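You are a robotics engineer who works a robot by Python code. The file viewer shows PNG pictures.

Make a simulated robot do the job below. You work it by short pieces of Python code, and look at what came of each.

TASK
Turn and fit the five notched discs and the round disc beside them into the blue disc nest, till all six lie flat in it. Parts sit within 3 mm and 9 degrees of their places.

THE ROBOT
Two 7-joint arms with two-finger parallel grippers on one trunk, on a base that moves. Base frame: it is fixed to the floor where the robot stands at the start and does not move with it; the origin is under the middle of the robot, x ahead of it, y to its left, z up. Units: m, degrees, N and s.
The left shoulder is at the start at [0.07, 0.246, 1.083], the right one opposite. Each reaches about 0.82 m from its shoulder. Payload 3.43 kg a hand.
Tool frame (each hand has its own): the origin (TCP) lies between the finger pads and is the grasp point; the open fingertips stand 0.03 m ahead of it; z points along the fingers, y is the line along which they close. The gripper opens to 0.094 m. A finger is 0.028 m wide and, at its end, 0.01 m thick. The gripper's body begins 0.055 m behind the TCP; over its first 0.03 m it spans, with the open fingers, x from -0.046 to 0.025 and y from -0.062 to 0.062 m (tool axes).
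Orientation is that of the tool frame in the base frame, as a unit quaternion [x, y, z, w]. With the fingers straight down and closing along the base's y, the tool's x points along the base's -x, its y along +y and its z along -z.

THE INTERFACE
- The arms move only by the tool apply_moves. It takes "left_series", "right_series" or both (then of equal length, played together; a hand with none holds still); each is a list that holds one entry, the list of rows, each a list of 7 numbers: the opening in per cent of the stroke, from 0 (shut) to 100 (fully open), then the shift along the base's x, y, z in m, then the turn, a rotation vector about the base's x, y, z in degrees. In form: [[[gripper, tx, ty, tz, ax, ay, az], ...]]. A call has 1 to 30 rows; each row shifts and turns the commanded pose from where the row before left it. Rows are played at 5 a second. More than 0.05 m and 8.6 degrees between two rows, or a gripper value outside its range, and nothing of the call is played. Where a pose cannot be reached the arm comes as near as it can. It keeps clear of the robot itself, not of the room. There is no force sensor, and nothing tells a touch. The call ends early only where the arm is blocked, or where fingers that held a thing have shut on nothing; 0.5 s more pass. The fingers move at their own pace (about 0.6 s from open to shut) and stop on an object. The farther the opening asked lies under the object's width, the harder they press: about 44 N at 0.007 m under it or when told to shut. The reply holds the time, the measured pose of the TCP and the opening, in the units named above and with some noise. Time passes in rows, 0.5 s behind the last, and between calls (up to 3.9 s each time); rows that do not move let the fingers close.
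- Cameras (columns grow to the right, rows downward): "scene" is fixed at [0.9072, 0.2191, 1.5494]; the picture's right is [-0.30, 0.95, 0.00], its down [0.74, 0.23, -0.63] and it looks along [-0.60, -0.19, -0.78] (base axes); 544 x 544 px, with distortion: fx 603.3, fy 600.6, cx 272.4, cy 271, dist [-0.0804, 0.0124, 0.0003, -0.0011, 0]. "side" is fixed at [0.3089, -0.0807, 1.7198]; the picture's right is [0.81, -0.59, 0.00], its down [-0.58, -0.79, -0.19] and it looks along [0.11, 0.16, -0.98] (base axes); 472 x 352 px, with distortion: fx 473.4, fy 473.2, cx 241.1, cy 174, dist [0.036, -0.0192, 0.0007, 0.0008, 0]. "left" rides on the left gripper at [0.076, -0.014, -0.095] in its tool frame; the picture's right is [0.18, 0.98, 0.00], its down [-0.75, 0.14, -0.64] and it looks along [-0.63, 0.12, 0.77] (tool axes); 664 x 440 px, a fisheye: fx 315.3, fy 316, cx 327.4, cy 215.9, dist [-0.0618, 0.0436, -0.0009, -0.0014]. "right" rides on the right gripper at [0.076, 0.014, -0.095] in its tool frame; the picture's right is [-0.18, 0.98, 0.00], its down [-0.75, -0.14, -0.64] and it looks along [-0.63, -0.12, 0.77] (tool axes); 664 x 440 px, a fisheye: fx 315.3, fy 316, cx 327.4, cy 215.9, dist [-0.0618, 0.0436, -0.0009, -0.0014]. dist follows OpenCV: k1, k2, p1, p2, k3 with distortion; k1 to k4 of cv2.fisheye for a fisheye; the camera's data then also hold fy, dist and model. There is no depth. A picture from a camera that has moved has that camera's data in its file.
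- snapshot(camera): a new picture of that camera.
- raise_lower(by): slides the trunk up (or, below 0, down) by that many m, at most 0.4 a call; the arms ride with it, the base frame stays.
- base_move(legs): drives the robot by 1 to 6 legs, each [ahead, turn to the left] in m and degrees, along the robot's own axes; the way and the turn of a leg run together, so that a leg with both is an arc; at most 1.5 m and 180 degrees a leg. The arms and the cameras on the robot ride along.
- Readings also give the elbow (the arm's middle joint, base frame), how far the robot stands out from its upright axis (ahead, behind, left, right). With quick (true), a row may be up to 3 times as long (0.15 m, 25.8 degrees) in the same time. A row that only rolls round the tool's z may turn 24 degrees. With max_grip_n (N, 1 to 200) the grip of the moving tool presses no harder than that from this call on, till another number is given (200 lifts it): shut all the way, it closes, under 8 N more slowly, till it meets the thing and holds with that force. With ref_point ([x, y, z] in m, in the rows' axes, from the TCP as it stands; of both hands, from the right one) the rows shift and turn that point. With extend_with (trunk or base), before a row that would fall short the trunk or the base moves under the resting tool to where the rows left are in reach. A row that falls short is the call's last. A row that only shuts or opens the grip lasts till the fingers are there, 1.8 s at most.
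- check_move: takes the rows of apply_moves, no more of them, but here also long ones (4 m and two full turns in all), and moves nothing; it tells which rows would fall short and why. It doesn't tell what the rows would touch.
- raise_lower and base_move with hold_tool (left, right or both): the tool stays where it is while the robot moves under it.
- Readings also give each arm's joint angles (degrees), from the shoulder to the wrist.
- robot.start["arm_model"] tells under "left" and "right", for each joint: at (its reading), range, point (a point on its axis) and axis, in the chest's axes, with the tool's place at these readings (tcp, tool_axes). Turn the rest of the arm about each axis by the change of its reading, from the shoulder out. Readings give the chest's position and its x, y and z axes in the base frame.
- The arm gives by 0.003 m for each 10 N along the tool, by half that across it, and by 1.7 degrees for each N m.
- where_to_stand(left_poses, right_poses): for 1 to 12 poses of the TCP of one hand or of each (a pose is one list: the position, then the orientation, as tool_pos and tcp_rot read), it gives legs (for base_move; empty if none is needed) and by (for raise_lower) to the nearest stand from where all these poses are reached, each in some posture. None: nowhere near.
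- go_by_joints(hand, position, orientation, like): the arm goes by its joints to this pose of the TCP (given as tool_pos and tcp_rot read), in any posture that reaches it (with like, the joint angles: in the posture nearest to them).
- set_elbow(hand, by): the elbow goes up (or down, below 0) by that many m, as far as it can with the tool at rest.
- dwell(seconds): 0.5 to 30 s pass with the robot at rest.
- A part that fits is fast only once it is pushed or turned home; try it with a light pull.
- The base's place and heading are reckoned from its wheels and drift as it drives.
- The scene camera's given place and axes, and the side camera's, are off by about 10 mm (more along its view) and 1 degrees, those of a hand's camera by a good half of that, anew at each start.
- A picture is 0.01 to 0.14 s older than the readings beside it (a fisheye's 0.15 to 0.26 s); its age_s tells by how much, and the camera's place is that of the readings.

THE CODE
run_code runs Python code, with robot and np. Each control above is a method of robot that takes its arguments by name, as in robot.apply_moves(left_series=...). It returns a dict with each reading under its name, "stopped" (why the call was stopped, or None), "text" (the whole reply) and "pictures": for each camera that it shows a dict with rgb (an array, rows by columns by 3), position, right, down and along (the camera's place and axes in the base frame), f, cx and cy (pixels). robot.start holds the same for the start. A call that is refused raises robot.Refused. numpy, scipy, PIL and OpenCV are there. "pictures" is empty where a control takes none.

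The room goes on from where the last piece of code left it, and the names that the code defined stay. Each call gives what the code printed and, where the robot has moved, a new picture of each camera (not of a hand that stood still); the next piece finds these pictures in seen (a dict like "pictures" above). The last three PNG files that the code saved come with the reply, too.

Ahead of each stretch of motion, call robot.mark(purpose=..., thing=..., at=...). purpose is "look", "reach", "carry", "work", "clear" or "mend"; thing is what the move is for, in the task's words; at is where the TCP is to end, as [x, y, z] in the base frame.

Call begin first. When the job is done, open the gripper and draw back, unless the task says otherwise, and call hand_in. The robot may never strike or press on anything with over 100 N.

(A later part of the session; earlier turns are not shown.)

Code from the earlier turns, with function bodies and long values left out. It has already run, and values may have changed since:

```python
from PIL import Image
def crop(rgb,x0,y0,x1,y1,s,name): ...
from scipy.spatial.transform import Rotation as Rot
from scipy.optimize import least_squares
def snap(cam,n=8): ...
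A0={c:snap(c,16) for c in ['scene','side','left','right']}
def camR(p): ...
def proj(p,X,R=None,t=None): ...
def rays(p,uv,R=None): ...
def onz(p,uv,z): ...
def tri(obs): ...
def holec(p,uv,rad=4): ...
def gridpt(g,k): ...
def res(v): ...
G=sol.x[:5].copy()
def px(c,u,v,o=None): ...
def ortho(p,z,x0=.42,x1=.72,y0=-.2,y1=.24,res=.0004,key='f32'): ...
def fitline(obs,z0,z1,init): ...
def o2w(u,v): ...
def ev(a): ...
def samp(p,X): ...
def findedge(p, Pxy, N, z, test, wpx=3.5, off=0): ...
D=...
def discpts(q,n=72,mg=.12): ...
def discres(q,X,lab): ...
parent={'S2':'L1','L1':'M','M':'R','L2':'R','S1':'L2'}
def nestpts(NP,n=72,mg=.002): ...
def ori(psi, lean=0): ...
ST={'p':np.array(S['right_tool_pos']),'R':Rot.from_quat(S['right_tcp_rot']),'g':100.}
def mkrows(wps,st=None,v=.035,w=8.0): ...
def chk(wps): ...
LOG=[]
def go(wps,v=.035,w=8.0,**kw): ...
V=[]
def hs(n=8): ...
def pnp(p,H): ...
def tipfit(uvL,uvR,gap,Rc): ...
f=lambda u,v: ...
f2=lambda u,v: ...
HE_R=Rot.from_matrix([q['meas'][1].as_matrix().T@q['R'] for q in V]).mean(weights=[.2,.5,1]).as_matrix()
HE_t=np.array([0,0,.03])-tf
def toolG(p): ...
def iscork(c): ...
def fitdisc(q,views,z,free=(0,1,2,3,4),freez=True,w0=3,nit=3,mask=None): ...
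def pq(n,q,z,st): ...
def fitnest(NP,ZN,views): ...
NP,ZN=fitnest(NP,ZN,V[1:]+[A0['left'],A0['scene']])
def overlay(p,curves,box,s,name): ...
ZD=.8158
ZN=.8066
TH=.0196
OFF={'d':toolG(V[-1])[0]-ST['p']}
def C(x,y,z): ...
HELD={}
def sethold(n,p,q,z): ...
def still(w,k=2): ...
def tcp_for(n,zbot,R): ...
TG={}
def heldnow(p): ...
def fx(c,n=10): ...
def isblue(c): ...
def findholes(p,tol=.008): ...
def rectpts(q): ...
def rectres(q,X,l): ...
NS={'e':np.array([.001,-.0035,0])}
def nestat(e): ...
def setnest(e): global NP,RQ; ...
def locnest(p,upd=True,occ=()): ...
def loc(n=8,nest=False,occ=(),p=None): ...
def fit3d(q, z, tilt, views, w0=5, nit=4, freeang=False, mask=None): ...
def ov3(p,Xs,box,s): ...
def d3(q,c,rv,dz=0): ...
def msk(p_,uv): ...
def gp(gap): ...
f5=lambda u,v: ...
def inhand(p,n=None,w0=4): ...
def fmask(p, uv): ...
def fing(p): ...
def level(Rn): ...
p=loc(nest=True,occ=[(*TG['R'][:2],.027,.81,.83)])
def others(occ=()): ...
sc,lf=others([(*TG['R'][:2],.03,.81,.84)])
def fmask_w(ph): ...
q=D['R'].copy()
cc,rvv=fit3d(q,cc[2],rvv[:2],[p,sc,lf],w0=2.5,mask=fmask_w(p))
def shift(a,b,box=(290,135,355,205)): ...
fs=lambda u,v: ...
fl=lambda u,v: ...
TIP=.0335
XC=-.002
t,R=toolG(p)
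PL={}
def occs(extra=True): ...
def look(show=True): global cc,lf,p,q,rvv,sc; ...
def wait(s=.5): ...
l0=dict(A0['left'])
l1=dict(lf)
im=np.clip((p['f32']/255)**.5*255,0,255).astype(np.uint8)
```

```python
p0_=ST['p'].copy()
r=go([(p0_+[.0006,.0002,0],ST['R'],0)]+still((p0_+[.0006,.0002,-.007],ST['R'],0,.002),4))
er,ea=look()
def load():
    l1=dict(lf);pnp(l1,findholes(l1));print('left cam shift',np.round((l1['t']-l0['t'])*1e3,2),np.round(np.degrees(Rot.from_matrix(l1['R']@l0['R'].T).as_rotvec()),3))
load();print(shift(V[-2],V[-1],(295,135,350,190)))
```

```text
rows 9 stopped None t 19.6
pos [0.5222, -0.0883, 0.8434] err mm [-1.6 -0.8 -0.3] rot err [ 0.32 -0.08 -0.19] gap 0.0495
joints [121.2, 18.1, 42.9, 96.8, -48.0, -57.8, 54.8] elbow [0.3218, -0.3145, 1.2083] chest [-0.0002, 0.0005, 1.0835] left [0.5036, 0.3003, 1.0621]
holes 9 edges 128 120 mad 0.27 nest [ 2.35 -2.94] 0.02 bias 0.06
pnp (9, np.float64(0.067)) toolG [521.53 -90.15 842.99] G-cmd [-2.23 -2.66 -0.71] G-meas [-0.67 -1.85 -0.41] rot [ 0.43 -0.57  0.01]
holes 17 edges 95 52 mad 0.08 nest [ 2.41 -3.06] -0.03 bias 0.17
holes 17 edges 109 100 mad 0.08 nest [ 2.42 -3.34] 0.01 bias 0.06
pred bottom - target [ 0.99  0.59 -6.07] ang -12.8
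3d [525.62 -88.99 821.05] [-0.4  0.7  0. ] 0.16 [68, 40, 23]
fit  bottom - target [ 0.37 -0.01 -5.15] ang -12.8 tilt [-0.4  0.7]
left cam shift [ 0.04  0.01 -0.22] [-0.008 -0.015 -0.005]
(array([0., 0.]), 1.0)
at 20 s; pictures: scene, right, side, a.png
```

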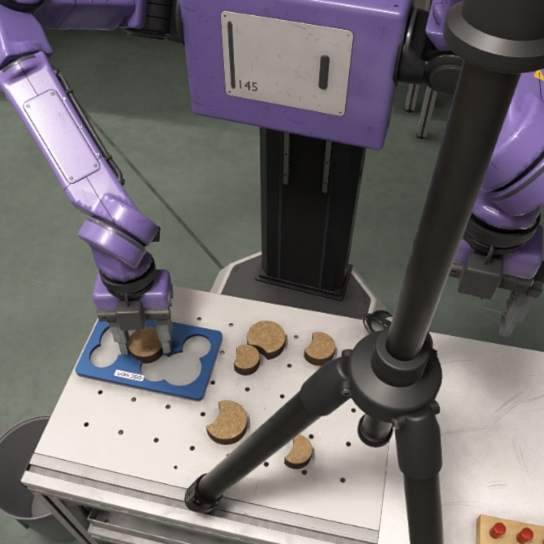

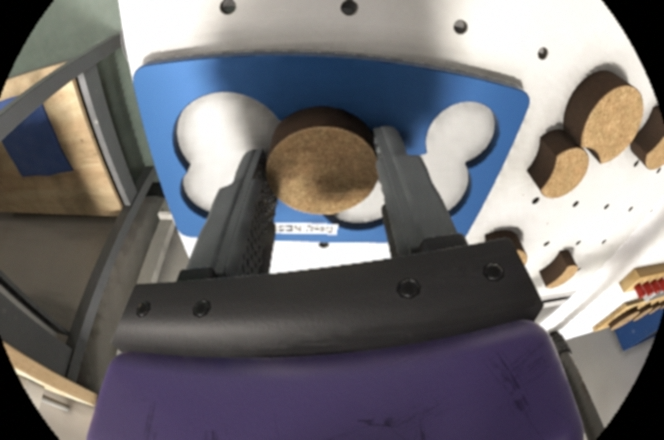

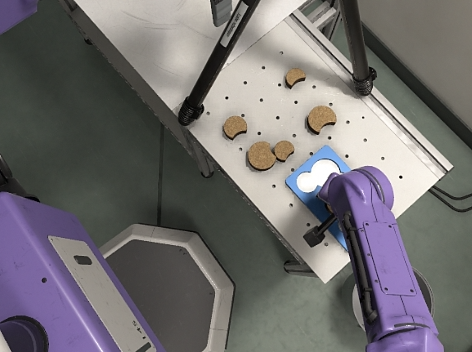

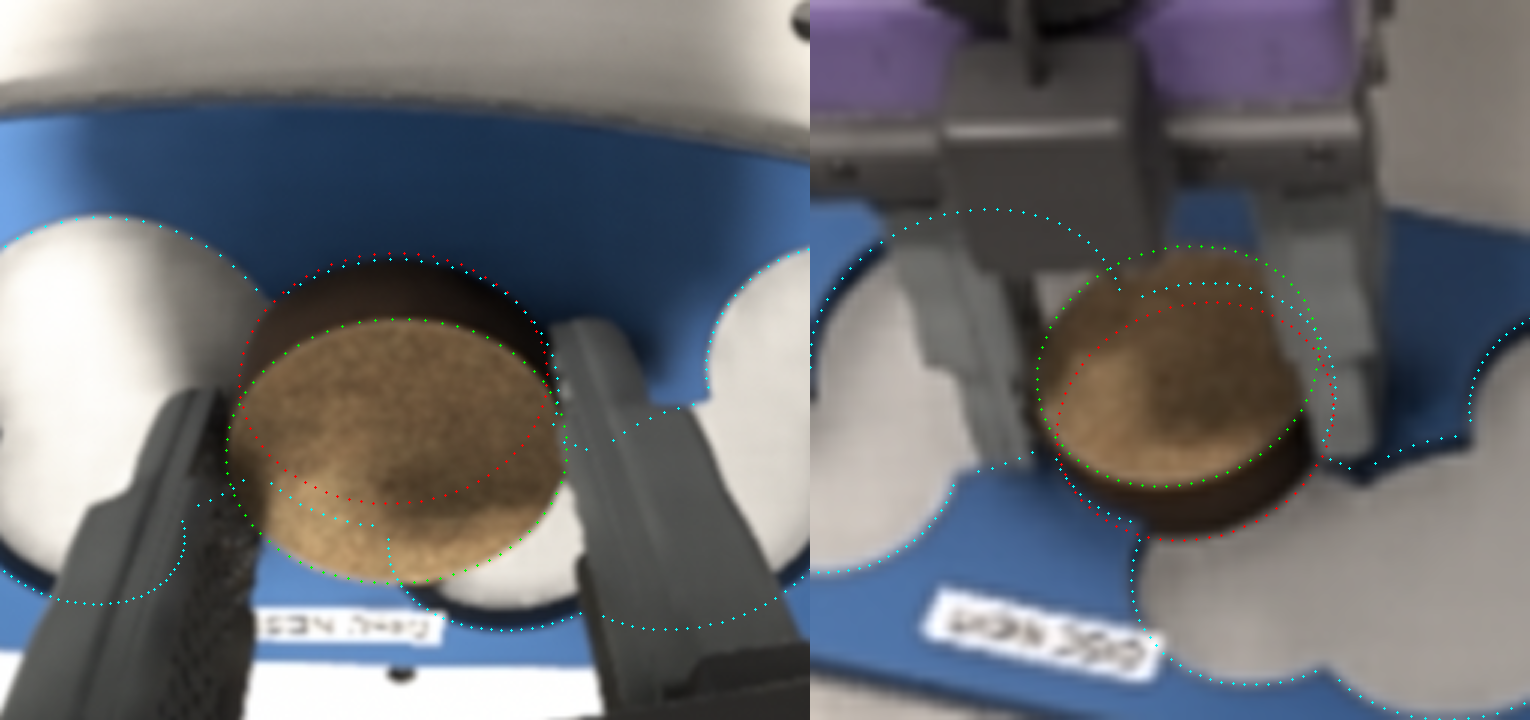

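```python
def grasp_pose(n,flip,back=0.,depth=.0105):
    q=D[n];R=ori(np.degrees(q[3])+(180 if flip else 0));tip=np.r_[q[:2]-back*ev(q[3]),ZD-depth];return tip-R.apply([XC,0,TIP]),R
def release(n,thing,extra=.011,up=.026):
    g=gp(2*D[n][2]+extra);p0_=ST['p'].copy();robot.mark(purpose='clear',thing=thing,at=list(map(float,p0_+[0,0,up])))
    r=go([(p0_,ST['R'],0)][:0]+[(p0_,ST['R'],g),(p0_+[0,0,up],ST['R'],g,.013)]);PL[n]=TG[n].copy();return r
release('R','round disc')
tg,Rg=grasp_pose('L2',True);OFF['R']=Rot.from_rotvec(np.radians([.15,-.35,.2]));Rc_=OFF['R'].inv()*Rg;g=gp(.068)
robot.mark(purpose='reach',thing='large notched disc (shallow notch)',at=list(map(float,C(*tg))))
r=go([(C(*tg)+[.005,-.012,.032],Rc_,g,.03)]+still((C(*tg)+[0,0,.018],Rc_,g,.01),4))
p=loc();sc,lf=others(occs(False))
qq,z,st,_=fitdisc(D['L2'],[p],ZD,free=(0,1,2,3,4),freez=False);pq('L2',qq,z,st)
print('to go',np.round((tg-toolG(p)[0])*1e3,1))
def placed(n,views):
    q=D[n].copy();q[:2]=TG[n][:2];q[3]=TG[n][2];c,rv=fit3d(q,.8203,np.zeros(2),views,w0=2.5,freeang=bool(q[5]),mask=fmask_w(V[-1]))
    print(n,'off mm',np.round((c[:2]-TG[n][:2])*1e3,2),'top',c[2].round(4),'rot',np.degrees(rv).round(1));PL[n]=np.r_[c[:2],q[3]+rv[2]]
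placed('R',[sc,lf])
```

```text
rows 4 stopped None t 21.2
pos [0.5245, -0.0888, 0.8695] err mm [ 0.7 -1.3 -0.2] rot err [ 0.33 -0.08 -0.31] gap 0.0606
joints [124.1, 18.8, 43.7, 97.3, -44.7, -60.6, 54.3] elbow [0.3131, -0.3199, 1.2251] chest [-0.0002, 0.0005, 1.0835] left [0.5035, 0.3003, 1.0621]
rows 12 stopped None t 23.6
pos [0.4619, 0.0738, 0.8569] err mm [-0.7 -0.9 -0.6] rot err [ 0.14 -0.46  0.06] gap 0.0667
joints [122.6, -9.6, 47.4, 83.2, -25.4, -64.7, 92.7] elbow [0.3176, -0.1783, 1.2181] chest [0.0002, 0.0002, 1.0832] left [0.5036, 0.3004, 1.0621]
pnp (12, np.float64(0.098)) toolG [460.5   72.9  857.12] G-cmd [-2.12 -1.79 -0.39] G-meas [-1.4  -0.9   0.22] rot [ 0.04 -0.74  0.23]
holes 17 edges 94 89 mad 0.07 nest [ 2.33 -3.17] -0.01 bias 0.08
holes 15 edges 40 72 mad 0.08 nest [ 2.63 -3.54] 0.07 bias 0.02
L2 [462.86  71.7   27.89] -10.9 [45.47 26.  ] 0.8158 (np.float64(0.15), 120)
to go [ -0.1  -0.9 -18.3]
3d [527.17 -87.58 823.45] [-0.5  0.4  0. ] 0.08 [86]
R off mm [2.15 1.56] top 0.8235 rot [-0.5  0.4  0. ]
at 24 s; pictures: scene, right, side
```

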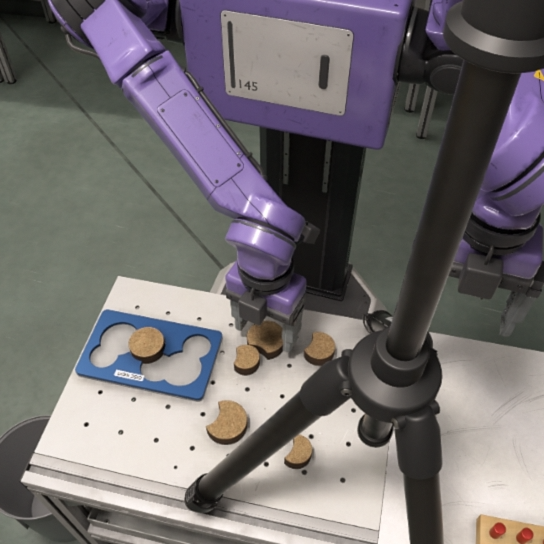

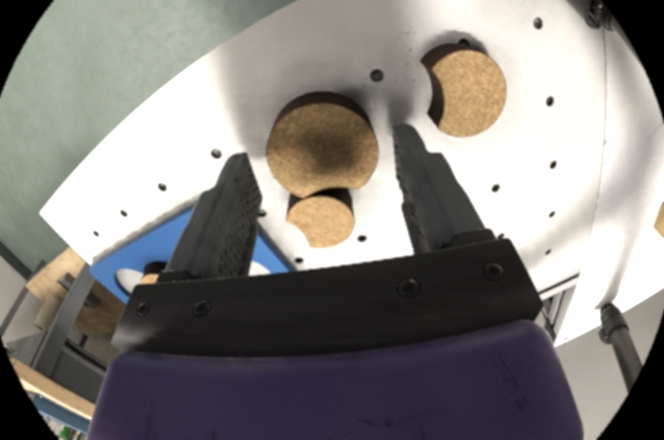

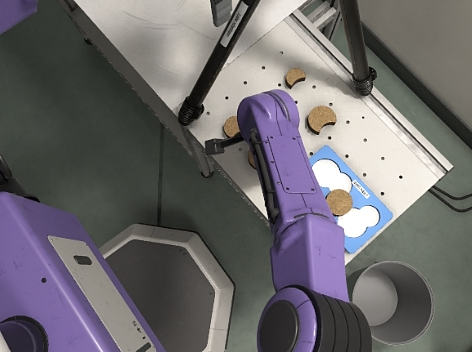

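```python
sd=fx('side');placed('R',[sc,sd])
def grip(n,tg,Rg,force=22):
    global p
    Rc_=OFF['R'].inv()*Rg;T=C(*tg);g=ST['g']
    r=go([(T+[0,0,.004],Rc_,g,.008),(T,Rc_,g),(T,Rc_,g),(T,Rc_,0),(T,Rc_,0)],max_grip_n=force)
    p=loc();qq,z,st,_=fitdisc(D[n],[p],ZD,free=(0,1,3),freez=False,w0=5,nit=4);pq(n,qq,z,st);sethold(n,p,qq,ZD);HELD['p']=p
grip('L2',tg,Rg)
```

```text
3d [525.29 -89.04 819.87] [-0.8  0.9  0. ] 0.09 [85, 52]
R off mm [0.28 0.1 ] top 0.8199 rot [-0.8  0.9  0. ]
rows 6 stopped None t 25.9
pos [0.4619, 0.0729, 0.8383] err mm [-0.6 -0.9 -0.9] rot err [ 0.33 -0.08  0.09] gap 0.0548
joints [120.4, -10.2, 46.2, 82.5, -26.1, -62.9, 91.6] elbow [0.3211, -0.1758, 1.2101] chest [0.0002, 0.0002, 1.0832] left [0.5037, 0.3004, 1.062]
pnp (10, np.float64(0.06)) toolG [460.68  71.66 838.44] G-cmd [-1.83 -2.16 -0.75] G-meas [-1.22 -1.24  0.14] rot [ 0.27 -0.36  0.3 ]
L2 [462.64  71.09  27.75] -11.0 [45.64 26.  ] 0.8158 (np.float64(0.24), 96)
held in tool [-2.2  -0.27 22.62] [-1.    -0.01  -0.007]
at 26 s; pictures: scene, right, side
```

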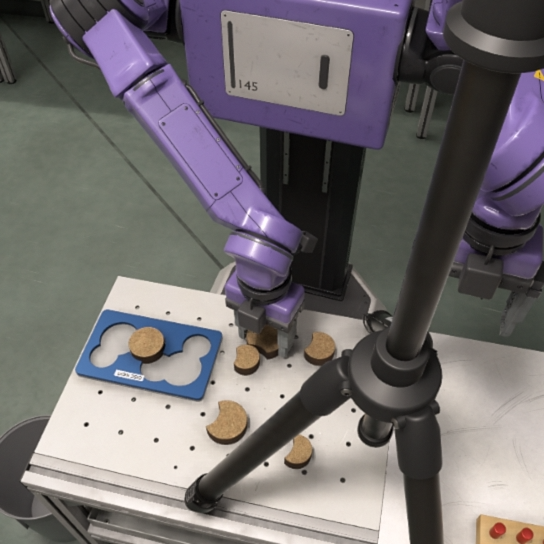

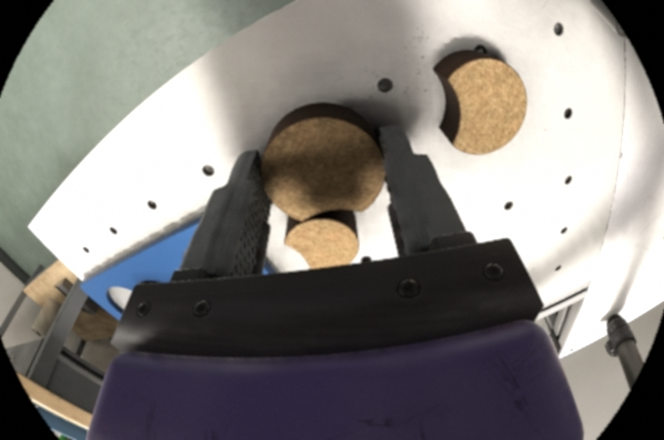

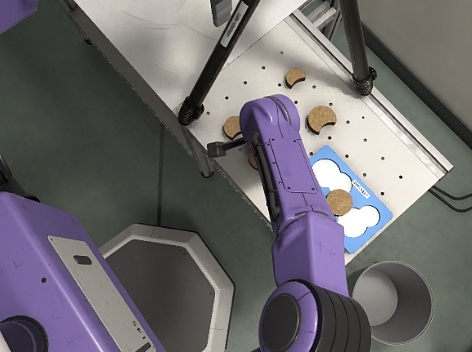

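```python
def arc(p1,R1,g1,zc,v=.022,w=8.,via=(),pre=None,settle=4,rad=.02):
    # up, across at height zc with rounded corners, down; eased at both ends
    p0,R0,g0=ST['p'].copy(),ST['R'],ST['g'];p1=np.array(p1)
    a=np.r_[p0[:2]+(pre if pre is not None else 0),zc];K=[p0,a]+[np.array(x) for x in via]+[np.r_[p1[:2],zc],p1]
    K=[k for i,k in enumerate(K) if i==0 or np.linalg.norm(k-K[i-1])>1e-4];pts=[K[0]]
    for A,B,Cc in zip(K,K[1:],K[2:]):
        u=A-B;w_=Cc-B;u=u/np.linalg.norm(u)*min(rad,np.linalg.norm(u)*.45);w_=w_/np.linalg.norm(w_)*min(rad,np.linalg.norm(w_)*.5)
        pts+=[B+u*(1-s)**2+w_*s*s for s in np.linspace(0,1,12)]
    pts=np.array(pts+[K[-1]]);L=np.r_[0,np.cumsum(np.linalg.norm(np.diff(pts,axis=0),axis=1))];Hh=np.r_[0,np.cumsum(np.linalg.norm(np.diff(pts[:,:2],axis=0),axis=1))]
    rv=(R1*R0.inv()).as_rotvec()
    for n in range(5,60):
        sp=np.minimum(1,np.minimum(np.arange(1,n+1),np.arange(n,0,-1))/3.);s=np.cumsum(sp)/sp.sum()*L[-1];fr=np.interp(s,L,Hh)/Hh[-1]
        if np.diff(np.r_[0,s]).max()<=v and np.diff(np.r_[0,fr]).max()*np.degrees(np.linalg.norm(rv))<=w:break
    W=[(np.array([np.interp(si,L,pts[:,k]) for k in range(3)]),Rot.from_rotvec(rv*f_)*R0,g0+(g1-g0)*f_,.05) for si,f_ in zip(s,fr)]
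    return W+[W[-1]]*settle
def place_pose(n,zbot,Rnow=None):
    a=np.r_[ev(TG[n][2]),0];RG=Rot.align_vectors([[0,0,1],a],[HELD['up'],HELD['a']],weights=[10,1])[0];return tcp_for(n,zbot,RG),RG
ZT=.820
tg,RG=place_pose('L2',ZT+.005);Rc_=OFF['R'].inv()*RG;h=C(*tg)
W=arc(h,Rc_,0,h[2]+.014,pre=np.array([-.005,.002]));print(len(W))
print(robot.check_move(right_series=[mkrows(W)])['text'])
robot.mark(purpose='carry',thing='large notched disc (shallow notch)',at=list(map(float,h-[0,0,.0245])))
r=go(W)
er,ea=look();print(shift(HELD['p'],p,(295,135,350,190)))
```

```text
22
every row is in reach
rows 22 stopped None t 30.3
pos [0.5253, -0.1353, 0.8661] err mm [-1.3 -1.  -1.9] rot err [-0.05  0.37 -0.19] gap 0.0548
joints [109.8, 31.6, 60.3, 93.2, -48.3, -85.4, -11.1] elbow [0.3194, -0.3747, 1.1584] chest [0.0002, 0.0001, 1.0833] left [0.5036, 0.3003, 1.0621]
holes 4 edges 62 33 mad 0.14 nest [ 2.58 -2.69] -0.07 bias -0.23
pnp (4, np.float64(0.024)) toolG [ 527.35 -139.38  866.82] G-cmd [ 0.75 -5.07 -1.16] G-meas [ 2.05 -4.08  0.72] rot [0.59 0.3  0.23]
holes 19 edges 88 60 mad 0.08 nest [ 2.48 -3.13] -0.01 bias 0.14
holes 18 edges 101 93 mad 0.08 nest [ 2.47 -3.35] 0.0 bias 0.05
pred bottom - target [ 1.99 -2.8  18.  ] ang -0.0
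3d [ 527.31 -138.17  845.61] [-1.7  1.   0.6] 0.19 [83, 38, 66]
fit  bottom - target [ 1.9  -4.45 19.42] ang 0.5 tilt [-1.7  1. ]
(array([0., 0.]), 0.89)
at 30 s; pictures: scene, right, side, a.png
```

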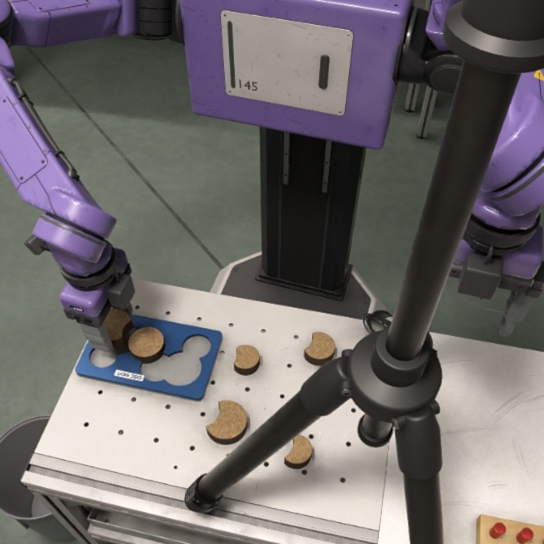

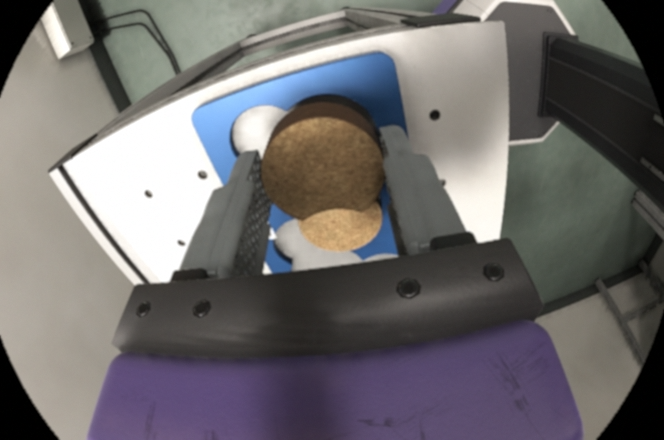

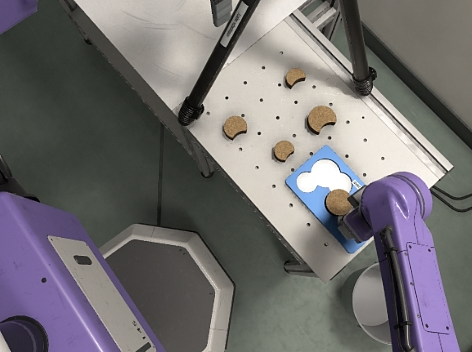

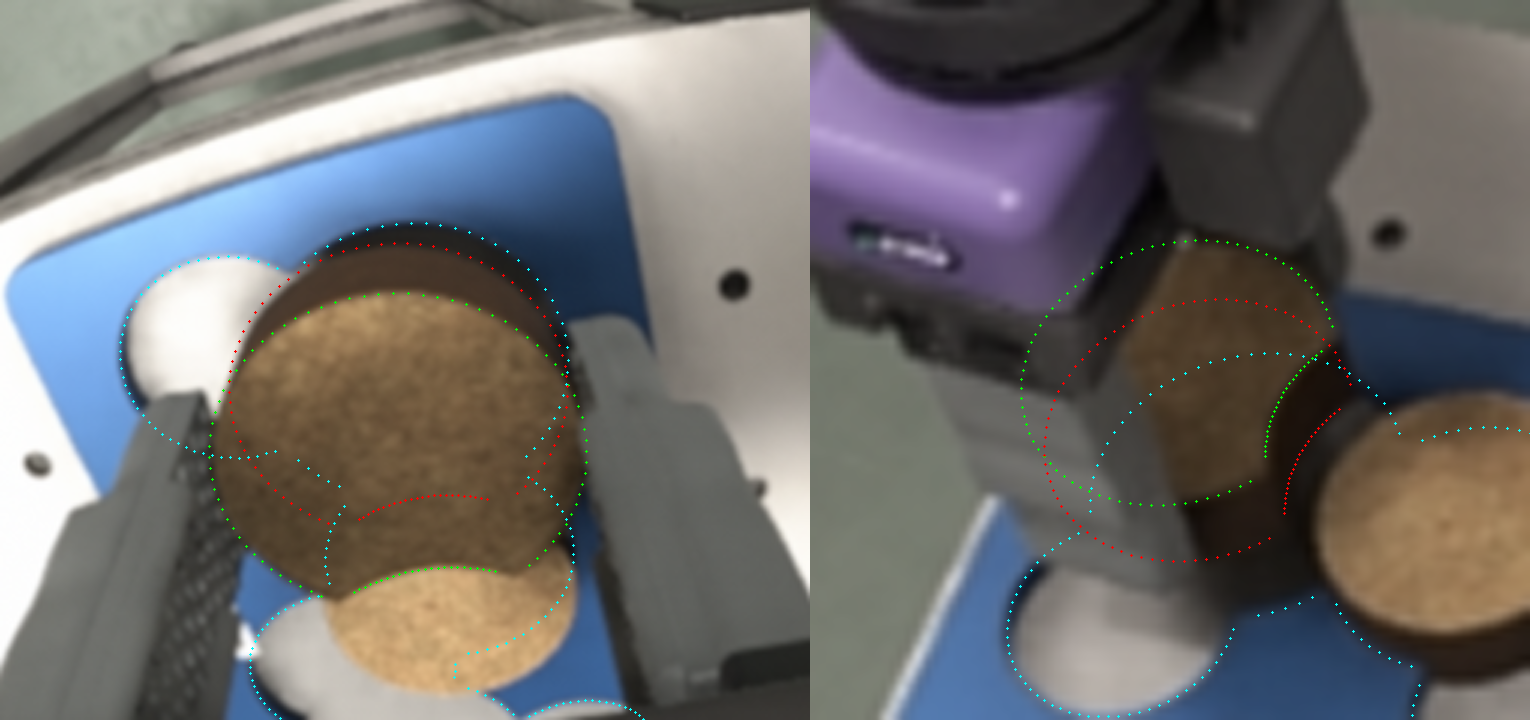

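```python
ZN=.8067
def visf(p,Pp,occ,z=None):
    z=ZN if z is None else z;k=np.ones(len(Pp),bool)
    for (x,y,rr,z0,z1) in occ:
        if z1<=z+.002:continue
        for zz in np.linspace(max(z0,z),z1,4):
            Y=Pp+(p['t'][:2]-Pp)*(zz-z)/(p['t'][2]-z);k&=np.linalg.norm(Y-[x,y],axis=1)>rr+.002
    return k
def joint(p,views,tight=1.,show=True):
    n=HELD['n'];t0,R0=toolG(p);ql=D[n].copy();ql[:2]=0;ql[3]=0
    up=HELD['up']/np.linalg.norm(HELD['up']);a=HELD['a']-up*(up@HELD['a']);a/=np.linalg.norm(a);Rh=Rot.from_matrix(np.c_[a,np.cross(up,a),up])
    allv=[p]+views;nv=len(allv);v=np.r_[np.zeros(12),NS['e'],np.zeros(4*nv)];fm=fmask_w(p)
    def unpack(v):
        t=t0+v[:3];R=Rot.from_rotvec(v[3:6])*R0;c=t+R.apply(HELD['c']+v[6:9]);Rd=R*Rot.from_rotvec(v[9:12])*Rh;cs=[]
        for i,w_ in enumerate(allv):
            pp=dict(w_)
            if i==0:pp['R']=R.as_matrix()@HE_R;pp['t']=t+R.apply(HE_t)
            else:pp['cx']=w_['cx']+v[15+4*i+2];pp['cy']=w_['cy']+v[15+4*i+3]
            cs.append(pp)
        return t,R,c,Rd,cs
    def ind(pp,c,Rd):
        Rm=Rd.as_matrix();o=dict(pp);o['R']=Rm.T@pp['R'];o['t']=Rm.T@(pp['t']-c);return o
    for it in range(3):
        t,R,c,Rd,cs=unpack(v);Q,rq=nestat(v[12:15]);occ=occs(False)+[(c[0],c[1],ql[2],c[2]-TH,c[2])];ob=[];w=3.5 if it==0 else 2
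        for pp,w_ in zip(cs,allv):
            H=findholes(pp,.003);ks=list(H);X=np.array([gridpt(G,k) for k in ks]).reshape(-1,3);U=np.array([H[k] for k in ks]).reshape(-1,2)
            Pp,N,l1=nestpts(Q);u1,o1,s1,wall=findedge(pp,Pp,N,ZN,isblue,w);o1&=((wall<0)|(wall*.006>2.5))&visf(pp,Pp,occ)&fm(w_,u1)
            Pp,N,l2=rectpts(rq);u2,o2,s2,wall=findedge(pp,Pp,N,ZN,isblue,w);o2&=((wall<0)|(wall*.006>2.5))&visf(pp,Pp,occ)&fm(w_,u2)
            Pp,N,l3=discpts(ql,84);u3,o3,s3,wall=findedge(ind(pp,c,Rd),Pp,N,0,iscork,w);o3&=((wall<0)|(wall*.016>2.5))&fm(w_,u3)
            ob.append((X,U,u1[o1],l1[o1],s1[o1],u2[o2],l2[o2],s2[o2],u3[o3],l3[o3],s3[o3]))
        def rr(v):
            t,R,c,Rd,cs=unpack(v);Q,rq=nestat(v[12:15]);o=[]
            for i,(pp,(X,U,u1,l1,s1,u2,l2,s2,u3,l3,s3)) in enumerate(zip(cs,ob)):
                b=v[15+4*i:];wt=1 if i==0 else 1.5
                if len(X):o.append(2*wt*(proj(pp,X)-U).ravel())
                if len(u1):o.append(wt*((Q[l1,2]-np.linalg.norm(onz(pp,u1,ZN)[:,:2]-Q[l1,:2],axis=1))*s1-b[0]))
                if len(u2):o.append(wt*(rectres(rq,onz(pp,u2,ZN),l2)*s2-b[0]))
                if len(u3):o.append(wt*(discres(ql,onz(ind(pp,c,Rd),u3,0),l3)*s3-b[1]))
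            o=np.concatenate(o);o=np.sign(o)*.5*np.sqrt(np.log1p((o/.5)**2))/.7
            rm=(R*(Rot.from_rotvec(np.radians([.1,-.25,.2]))*ST['R']).inv()).as_rotvec()
            return np.r_[o,v[6:9]/.0003*tight,v[9:12]/np.radians([.3,.6,.7])*tight,v[15:]/.3,rm/np.radians(.4)]
        s=least_squares(rr,v,x_scale=[.001]*3+[.005]*3+[.001]*3+[.01]*3+[.001,.001,.01]+[1]*(4*nv),max_nfev=15);v=s.x
    t,R,c,Rd,cs=unpack(v);setnest(v[12:15]);p['R']=cs[0]['R'];p['t']=cs[0]['t'];OFF['d']=t-ST['p'];OFF['m']=t-p['meas'][0];OFF['R']=R*ST['R'].inv()
    upw=Rd.apply([0,0,1]);aw=Rd.apply([1,0,0]);er=c-upw*TH-np.r_[TG[n][:2],ZN];ta=TG[n][2]
    if n in parent and parent[n] in PL: d_=PL[parent[n]][:2]-TG[n][:2];ta=np.arctan2(d_[1],d_[0])
    ea=(np.degrees(np.arctan2(aw[1],aw[0])-ta)+180)%360-180
    print('JOINT bottom-target',np.round(er*1e3,2),'ang',ea.round(2),'tilt',np.degrees([-upw[1],upw[0]]).round(2),'| in-hand change',np.round(v[6:9]*1e3,2),np.degrees(v[9:12]).round(2),'| nest',np.round(v[12:14]*1e3,2),np.degrees(v[14]).round(2),'| n',[len(o[8]) for o in ob],'G-cmd',np.round(OFF['d']*1e3,2))
    if show:
        Pp=discpts(ql)[0];np_=nestpts(NP)[0];Xs=[(c+Rd.apply(np.c_[Pp,np.full(len(Pp),dz)]),col) for dz,col in[(0,(0,255,0)),(-TH,(255,0,0))]]+[(np.c_[np_,np.full(len(np_),ZN)],(0,255,255))]
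        u,v_=proj(views[0],c)[0].astype(int)
        Image.fromarray(np.hstack([ov3(p,Xs,(190,20,460,260),3),ov3(views[0],Xs,(u-45,v_-40,u+45,v_+50),8)])).save('a.png')
    return er,ea
er,ea=joint(p,[sc,lf])
import io,contextlib
def look(tight=1.):
    global p,sc,lf
    with contextlib.redirect_stdout(io.StringIO()):
        e0=NS['e'].copy();p=loc(nest=True,occ=occs());setnest(e0);sc,lf=others(occs());setnest(sc['e'])
    print('slip px',shift(HELD['p'],p,HELD.get('box',(295,135,350,190))));load()
    return joint(p,[sc,lf],tight)
```

```text
JOINT bottom-target [ 1.92 -3.19 18.87] ang 0.57 tilt [-0.34  0.54] | in-hand change [ 0.37 -0.06 -0.3 ] [ 0.12  0.34 -0.28] | nest [ 2.4  -3.21] -0.0 | n [74, 35, 66] G-cmd [ 0.49 -5.09 -0.48]
at 30 s; pictures: a.png
```

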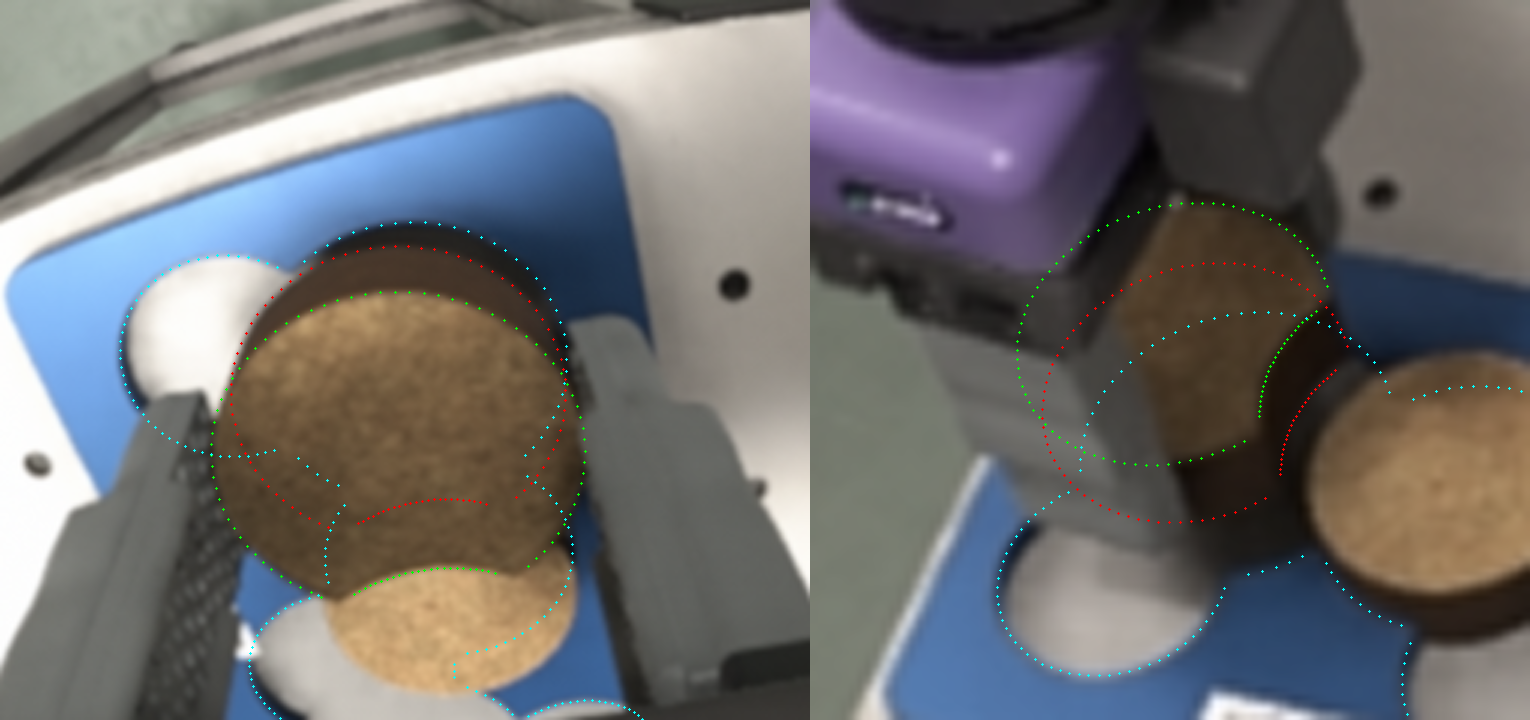

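```python
def lower1(er,ea,zt=.0025,m=.0015,tilt=(0,0)):
    n=HELD['n'];aw=-np.r_[ev(TG[n][2]),0];dR=Rot.from_rotvec(np.radians([-tilt[0],-tilt[1],-ea]));R=dR*ST['R']
    b=(OFF['R']*ST['R']).apply(HELD['c']-HELD['up']*TH);base=ST['p']-er+b-dR.apply(b)
    return go([(base+aw*m+[0,0,er[2]-.002],R,0),(base+aw*m+[0,0,.008],R,0,.005)]+still((base+[0,0,zt],R,0,.003),5))
r=lower1(er,ea);er,ea=look()
```

```text
rows 10 stopped None t 32.4
pos [0.5236, -0.1328, 0.851] err mm [-1.1 -1.7 -0.6] rot err [ 0.03  0.28 -0.1 ] gap 0.0548
joints [108.4, 30.9, 59.4, 93.2, -50.1, -83.0, -10.7] elbow [0.3253, -0.3754, 1.1535] chest [0.0002, 0.0001, 1.0833] left [0.5036, 0.3003, 1.0621]
slip px (array([0., 0.]), 0.9)
left cam shift [ 0.12  0.02 -0.22] [-0.009 -0.006  0.   ]
JOINT bottom-target [-0.38 -0.16  2.1 ] ang -0.04 tilt [-0.31  0.53] | in-hand change [ 0.27  0.03 -0.25] [ 0.05  0.32 -0.05] | nest [ 2.37 -3.23] -0.0 | n [75, 36, 72] G-cmd [ 0.14 -5.37 -0.83]
at 32 s; pictures: scene, right, side, a.png
```

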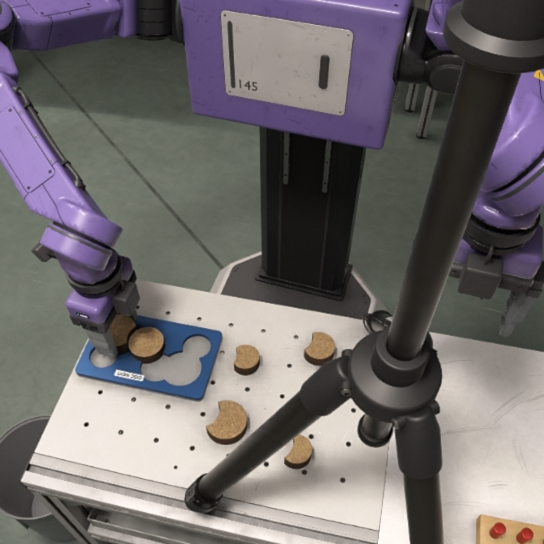

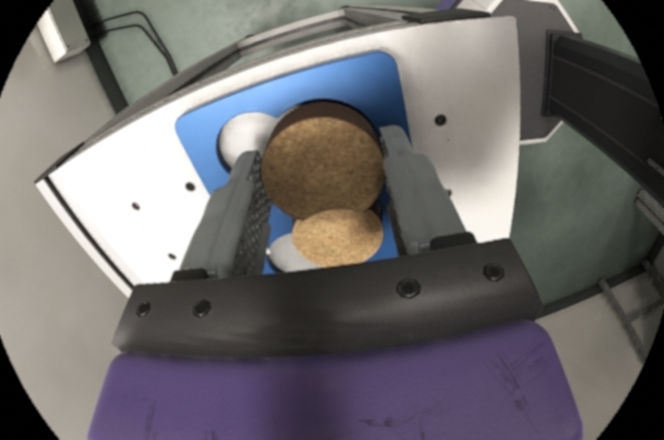

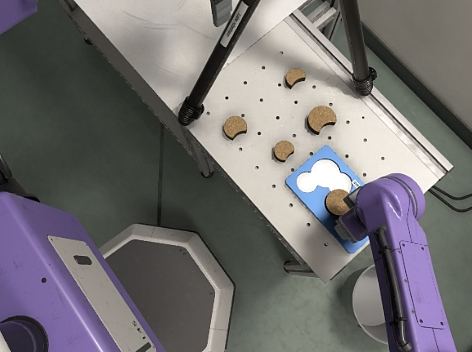

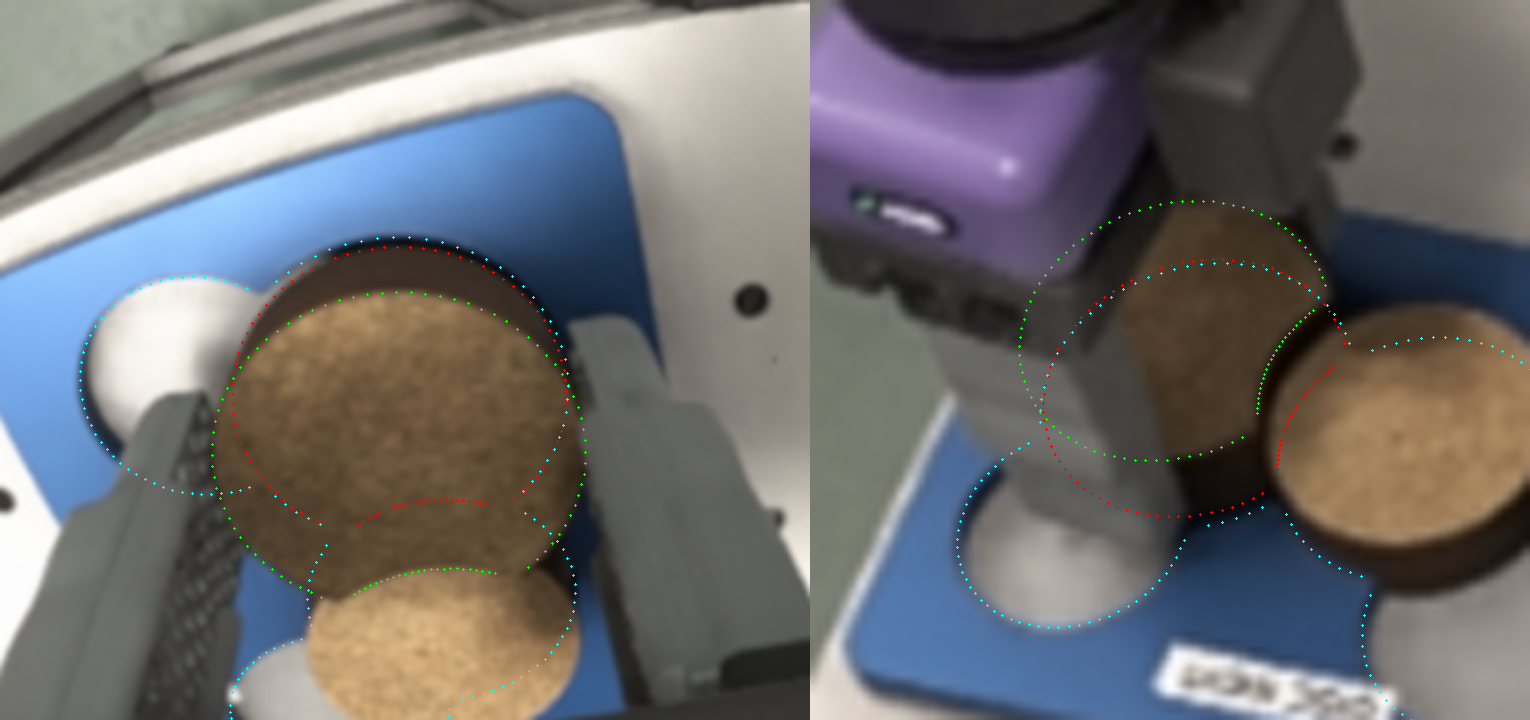

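```python
def insert(er,bias=(0,0)):
    p0_=ST['p'].copy();d=np.r_[-er[:2]+bias,0]
    return go([(p0_+d-[0,0,.0005],ST['R'],0)]+still((p0_+d-[0,0,er[2]+.0059],ST['R'],0,.0025),4))
r=insert(er);er,ea=look()
```

```text
rows 9 stopped None t 34.3
pos [0.5239, -0.1315, 0.8448] err mm [-1.1 -0.5  1.2] rot err [-0.21  0.37 -0.1 ] gap 0.0548
joints [107.9, 30.3, 58.9, 92.8, -50.8, -82.3, -10.8] elbow [0.3247, -0.3695, 1.1492] chest [-0.0001, 0.0001, 1.0832] left [0.503, 0.3002, 1.0621]
slip px (array([-0.5  , -2.125]), 0.78)
left cam shift [-1.17 -0.7   0.  ] [ 0.041 -0.11  -0.002]
JOINT bottom-target [-0.16 -0.4  -2.36] ang -0.95 tilt [1.69 0.54] | in-hand change [ 0.48  0.   -0.54] [ 0.05 -1.47  0.26] | nest [ 2.73 -2.45] -0.0 | n [55, 35, 75] G-cmd [ 0.31 -5.56  2.41]
at 34 s; pictures: scene, right, side, a.png
```

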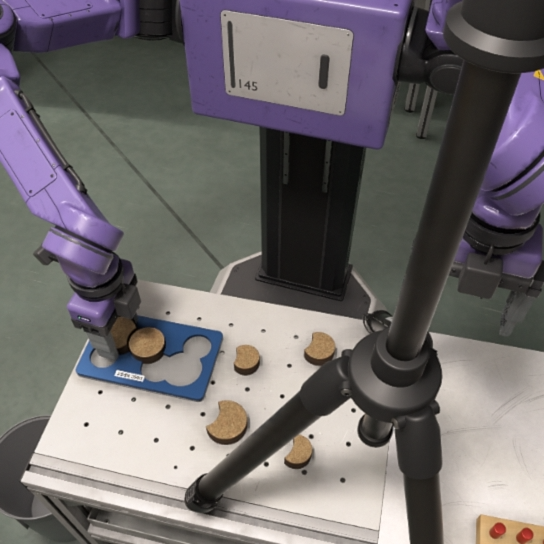

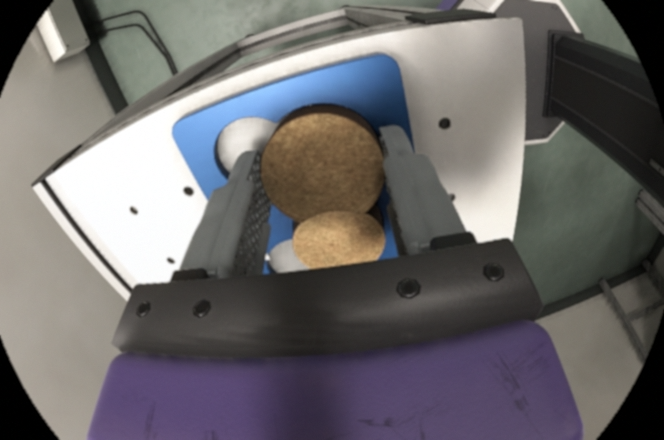

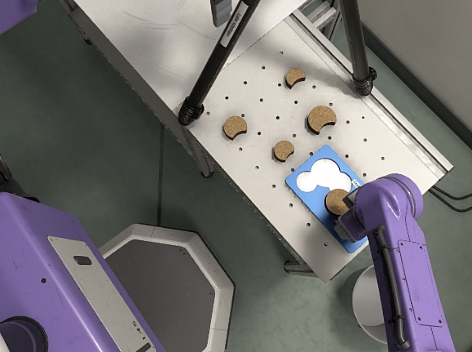

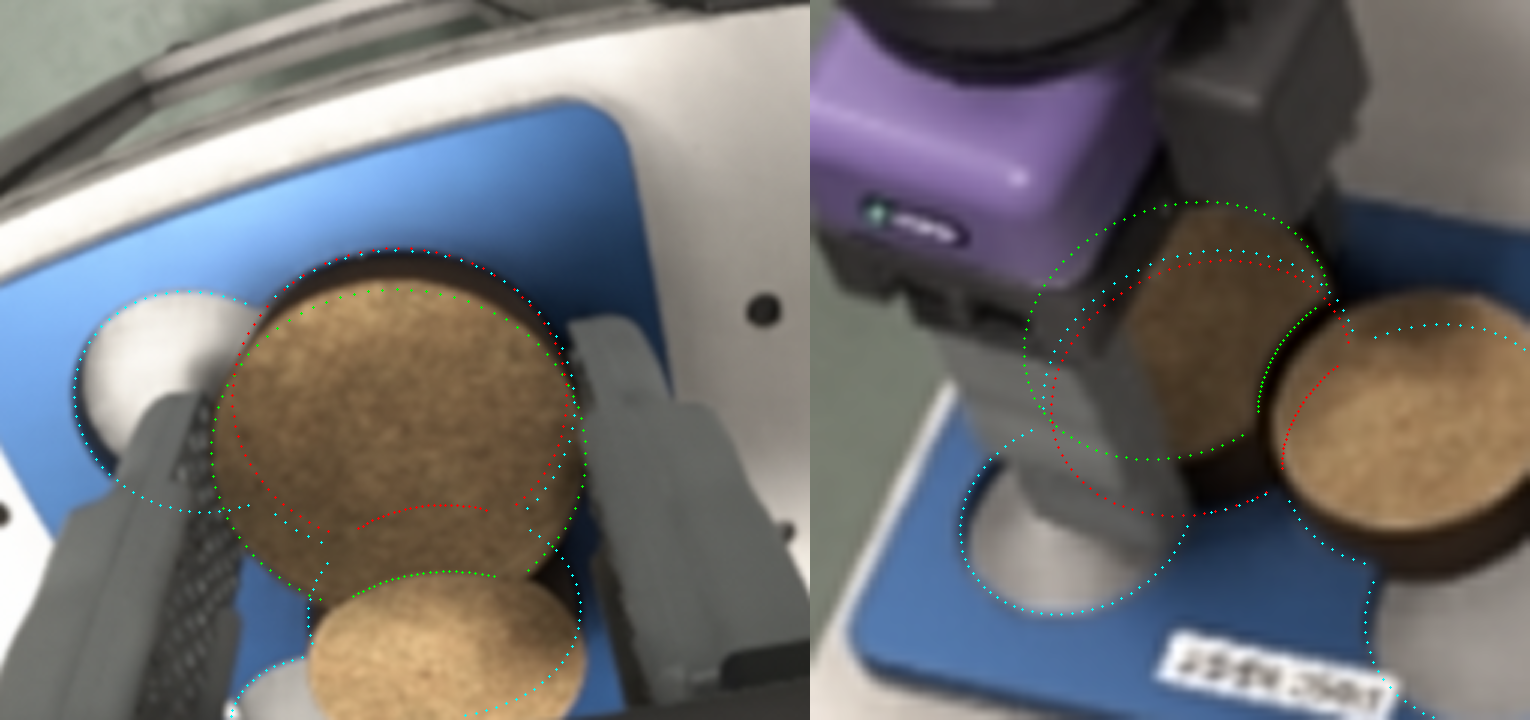

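```python
t,R=toolG(p);c=t+R.apply(HELD['c']);q=D['L2'].copy();q[:2]=c[:2];q[3]=TG['L2'][2]
cc,rvv=fit3d(q,c[2],np.radians([6,0]),[p,sc,lf],w0=4,freeang=True,mask=fmask_w(p),nit=5)
B=d3(q,cc,rvv,-TH);print('bottom centre',(cc-Rot.from_rotvec(rvv).apply([0,0,TH])-np.r_[TG['L2'][:2],ZN])*1e3)
for i in [0,9,18,27,36,45,54,63,71]:print(i,np.round(B[i]*1e3,1),'z',round((B[i,2]-ZN)*1e3,1),'rad gap',round((NP[4,2]-np.linalg.norm(B[i,:2]-NP[4,:2]))*1e3,2))
placed('R',[sc,lf,p])
np_=nestpts(NP)[0];Xs=[(d3(q,cc,rvv),(0,255,0)),(B,(255,0,0)),(np.c_[np_,np.full(len(np_),ZN)],(0,255,255))]
def br(p,g=.55):
    o=dict(p);o['rgb']=np.clip((p['f32']/255)**g*255,0,255).astype(np.uint8);return o
sd=fx('side')
Image.fromarray(np.hstack([ov3(br(p),Xs,(230,80,420,270),4),ov3(br(V[-2]),[],(230,80,420,270),4)])).save('a.png')
Image.fromarray(np.hstack([ov3(br(sc),[],(90,300,170,380),7),ov3(br(lf),[],(10,35,90,115),7),ov3(br(sd),[],(305,175,385,255),7)])).save('b.png')
```

```text
3d [ 525.37 -135.43  823.69] [ 6.2  1.1 -0.6] 0.27 [83, 39, 75]
bottom centre [-0.30502808  0.59316427 -2.49071449]
0 [ 508.3 -111.3  806.9] z 0.2 rad gap 0.53
9 [ 498.5 -125.3  805.6] z -1.1 rad gap 0.62
18 [ 498.8 -142.4  803.7] z -3.0 rad gap 0.96
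27 [ 509.2 -156.   802. ] z -4.7 rad gap 1.45
36 [ 525.6 -160.9  801.2] z -5.5 rad gap 1.82
45 [ 541.9 -155.2  801.5] z -5.2 rad gap 1.84
54 [ 551.6 -141.1  802.9] z -3.8 rad gap 1.54
63 [ 551.2 -124.   804.7] z -2.0 rad gap 1.14
71 [ 542.2 -111.6  806.2] z -0.5 rad gap 0.85
3d [525.61 -87.9  820.39] [-1.1  0.1  0. ] 0.14 [84, 83, 59]
R off mm [0.24 0.71] top 0.8204 rot [-1.1  0.1  0. ]
at 34 s; pictures: a.png, b.png
```

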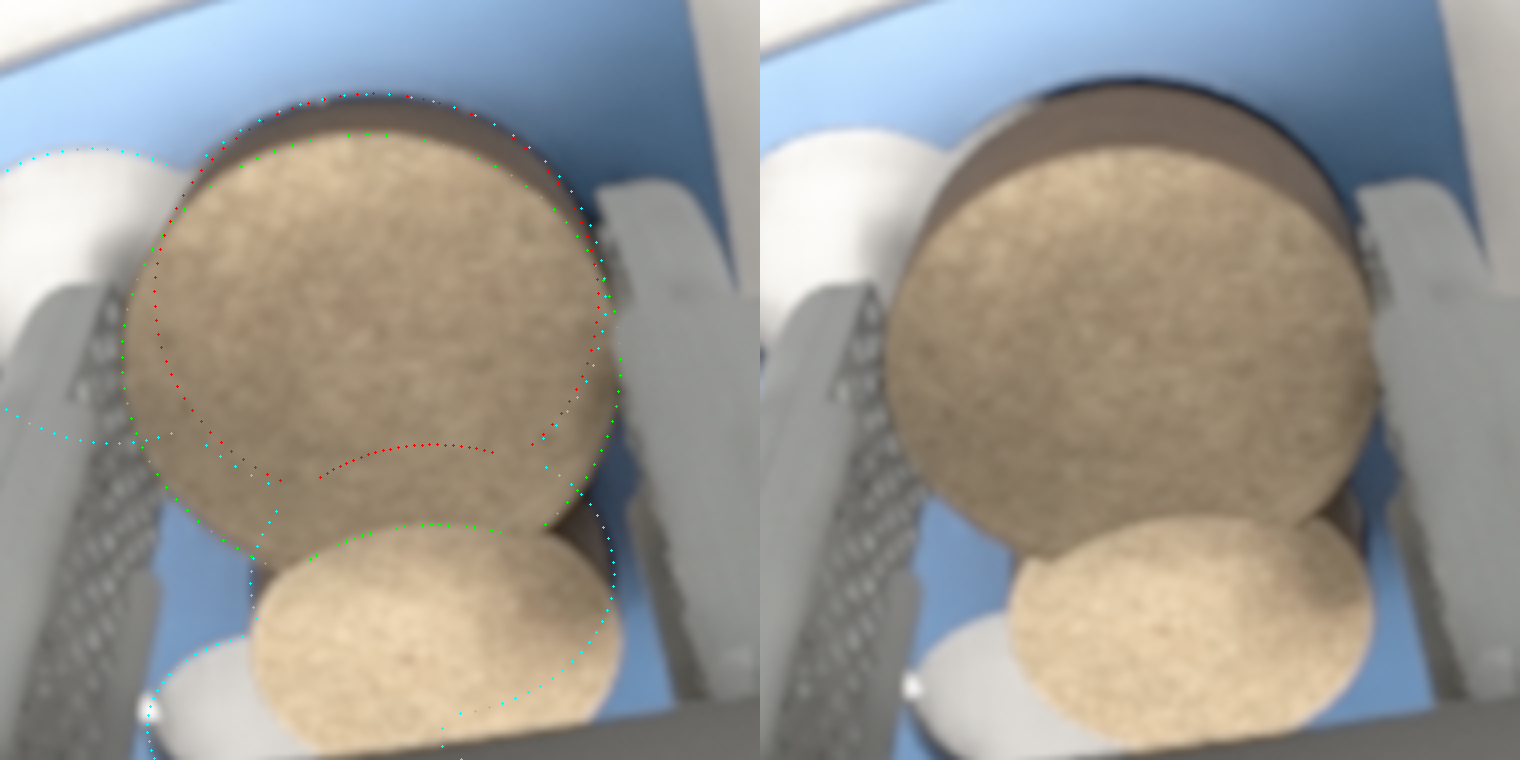

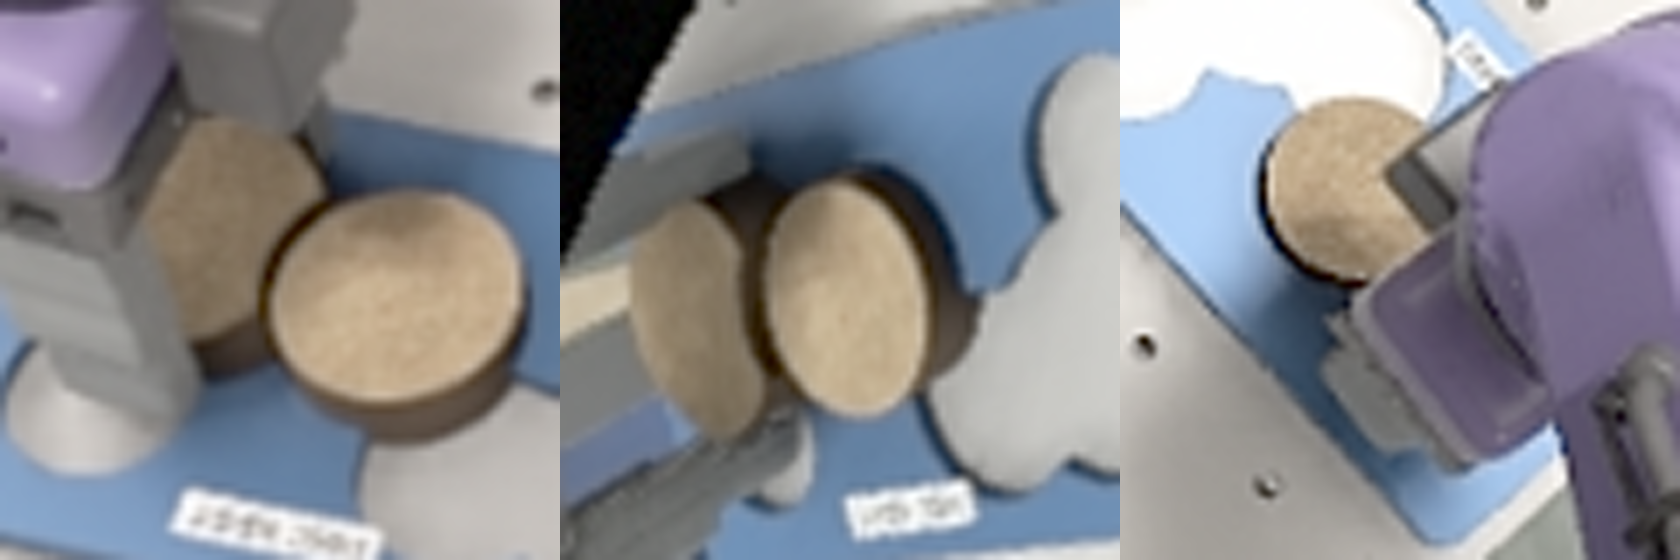

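```python
t,R=toolG(p);Rr=Rot.from_rotvec(rvv)
HELD.update(c=R.inv().apply(cc-t),up=R.inv().apply(Rr.apply([0,0,1])),a=R.inv().apply(Rr.apply(np.r_[ev(q[3]),0])),p=p)
p1=ST['p']+[0,0,.0036];p2=p1+[.0006,-.0008,0]
piv=B[36]-t;dR=Rot.from_rotvec(np.radians([-5,0,0]));p3=p2+piv-dR.apply(piv)-[0,0,.0004]
robot.mark(purpose='mend',thing='large notched disc (shallow notch)',at=list(map(float,p3)))
R0_=ST['R']
r=go([(p1,R0_,0),(p2,R0_,0),(p2,R0_,0),(p2,R0_,0)]+still((p3,dR*R0_,0),4),w=1.3)
er,ea=look(tight=.3)
```

```text
rows 12 stopped None t 36.8
pos [0.5242, -0.1293, 0.844] err mm [-1.4 -1.3 -0.5] rot err [ 0.25  0.37 -0.18] gap 0.0548
joints [109.1, 26.6, 57.1, 91.4, -49.9, -84.9, -7.9] elbow [0.3296, -0.3558, 1.1579] chest [0.0001, -0.0001, 1.0833] left [0.5032, 0.3, 1.0621]
slip px (array([0.  , 0.25]), 0.98)
left cam shift [-0.18 -0.47 -0.02] [ 0.034 -0.033  0.007]
JOINT bottom-target [-0.19  0.14 -3.67] ang -1.16 tilt [0.8  0.76] | in-hand change [ 0.39  0.09 -0.88] [-0.05  0.49  0.59] | nest [ 2.93 -2.19] 0.03 | n [51, 33, 74] G-cmd [-0.07 -4.69 -0.46]
at 37 s; pictures: scene, right, side, a.png
```

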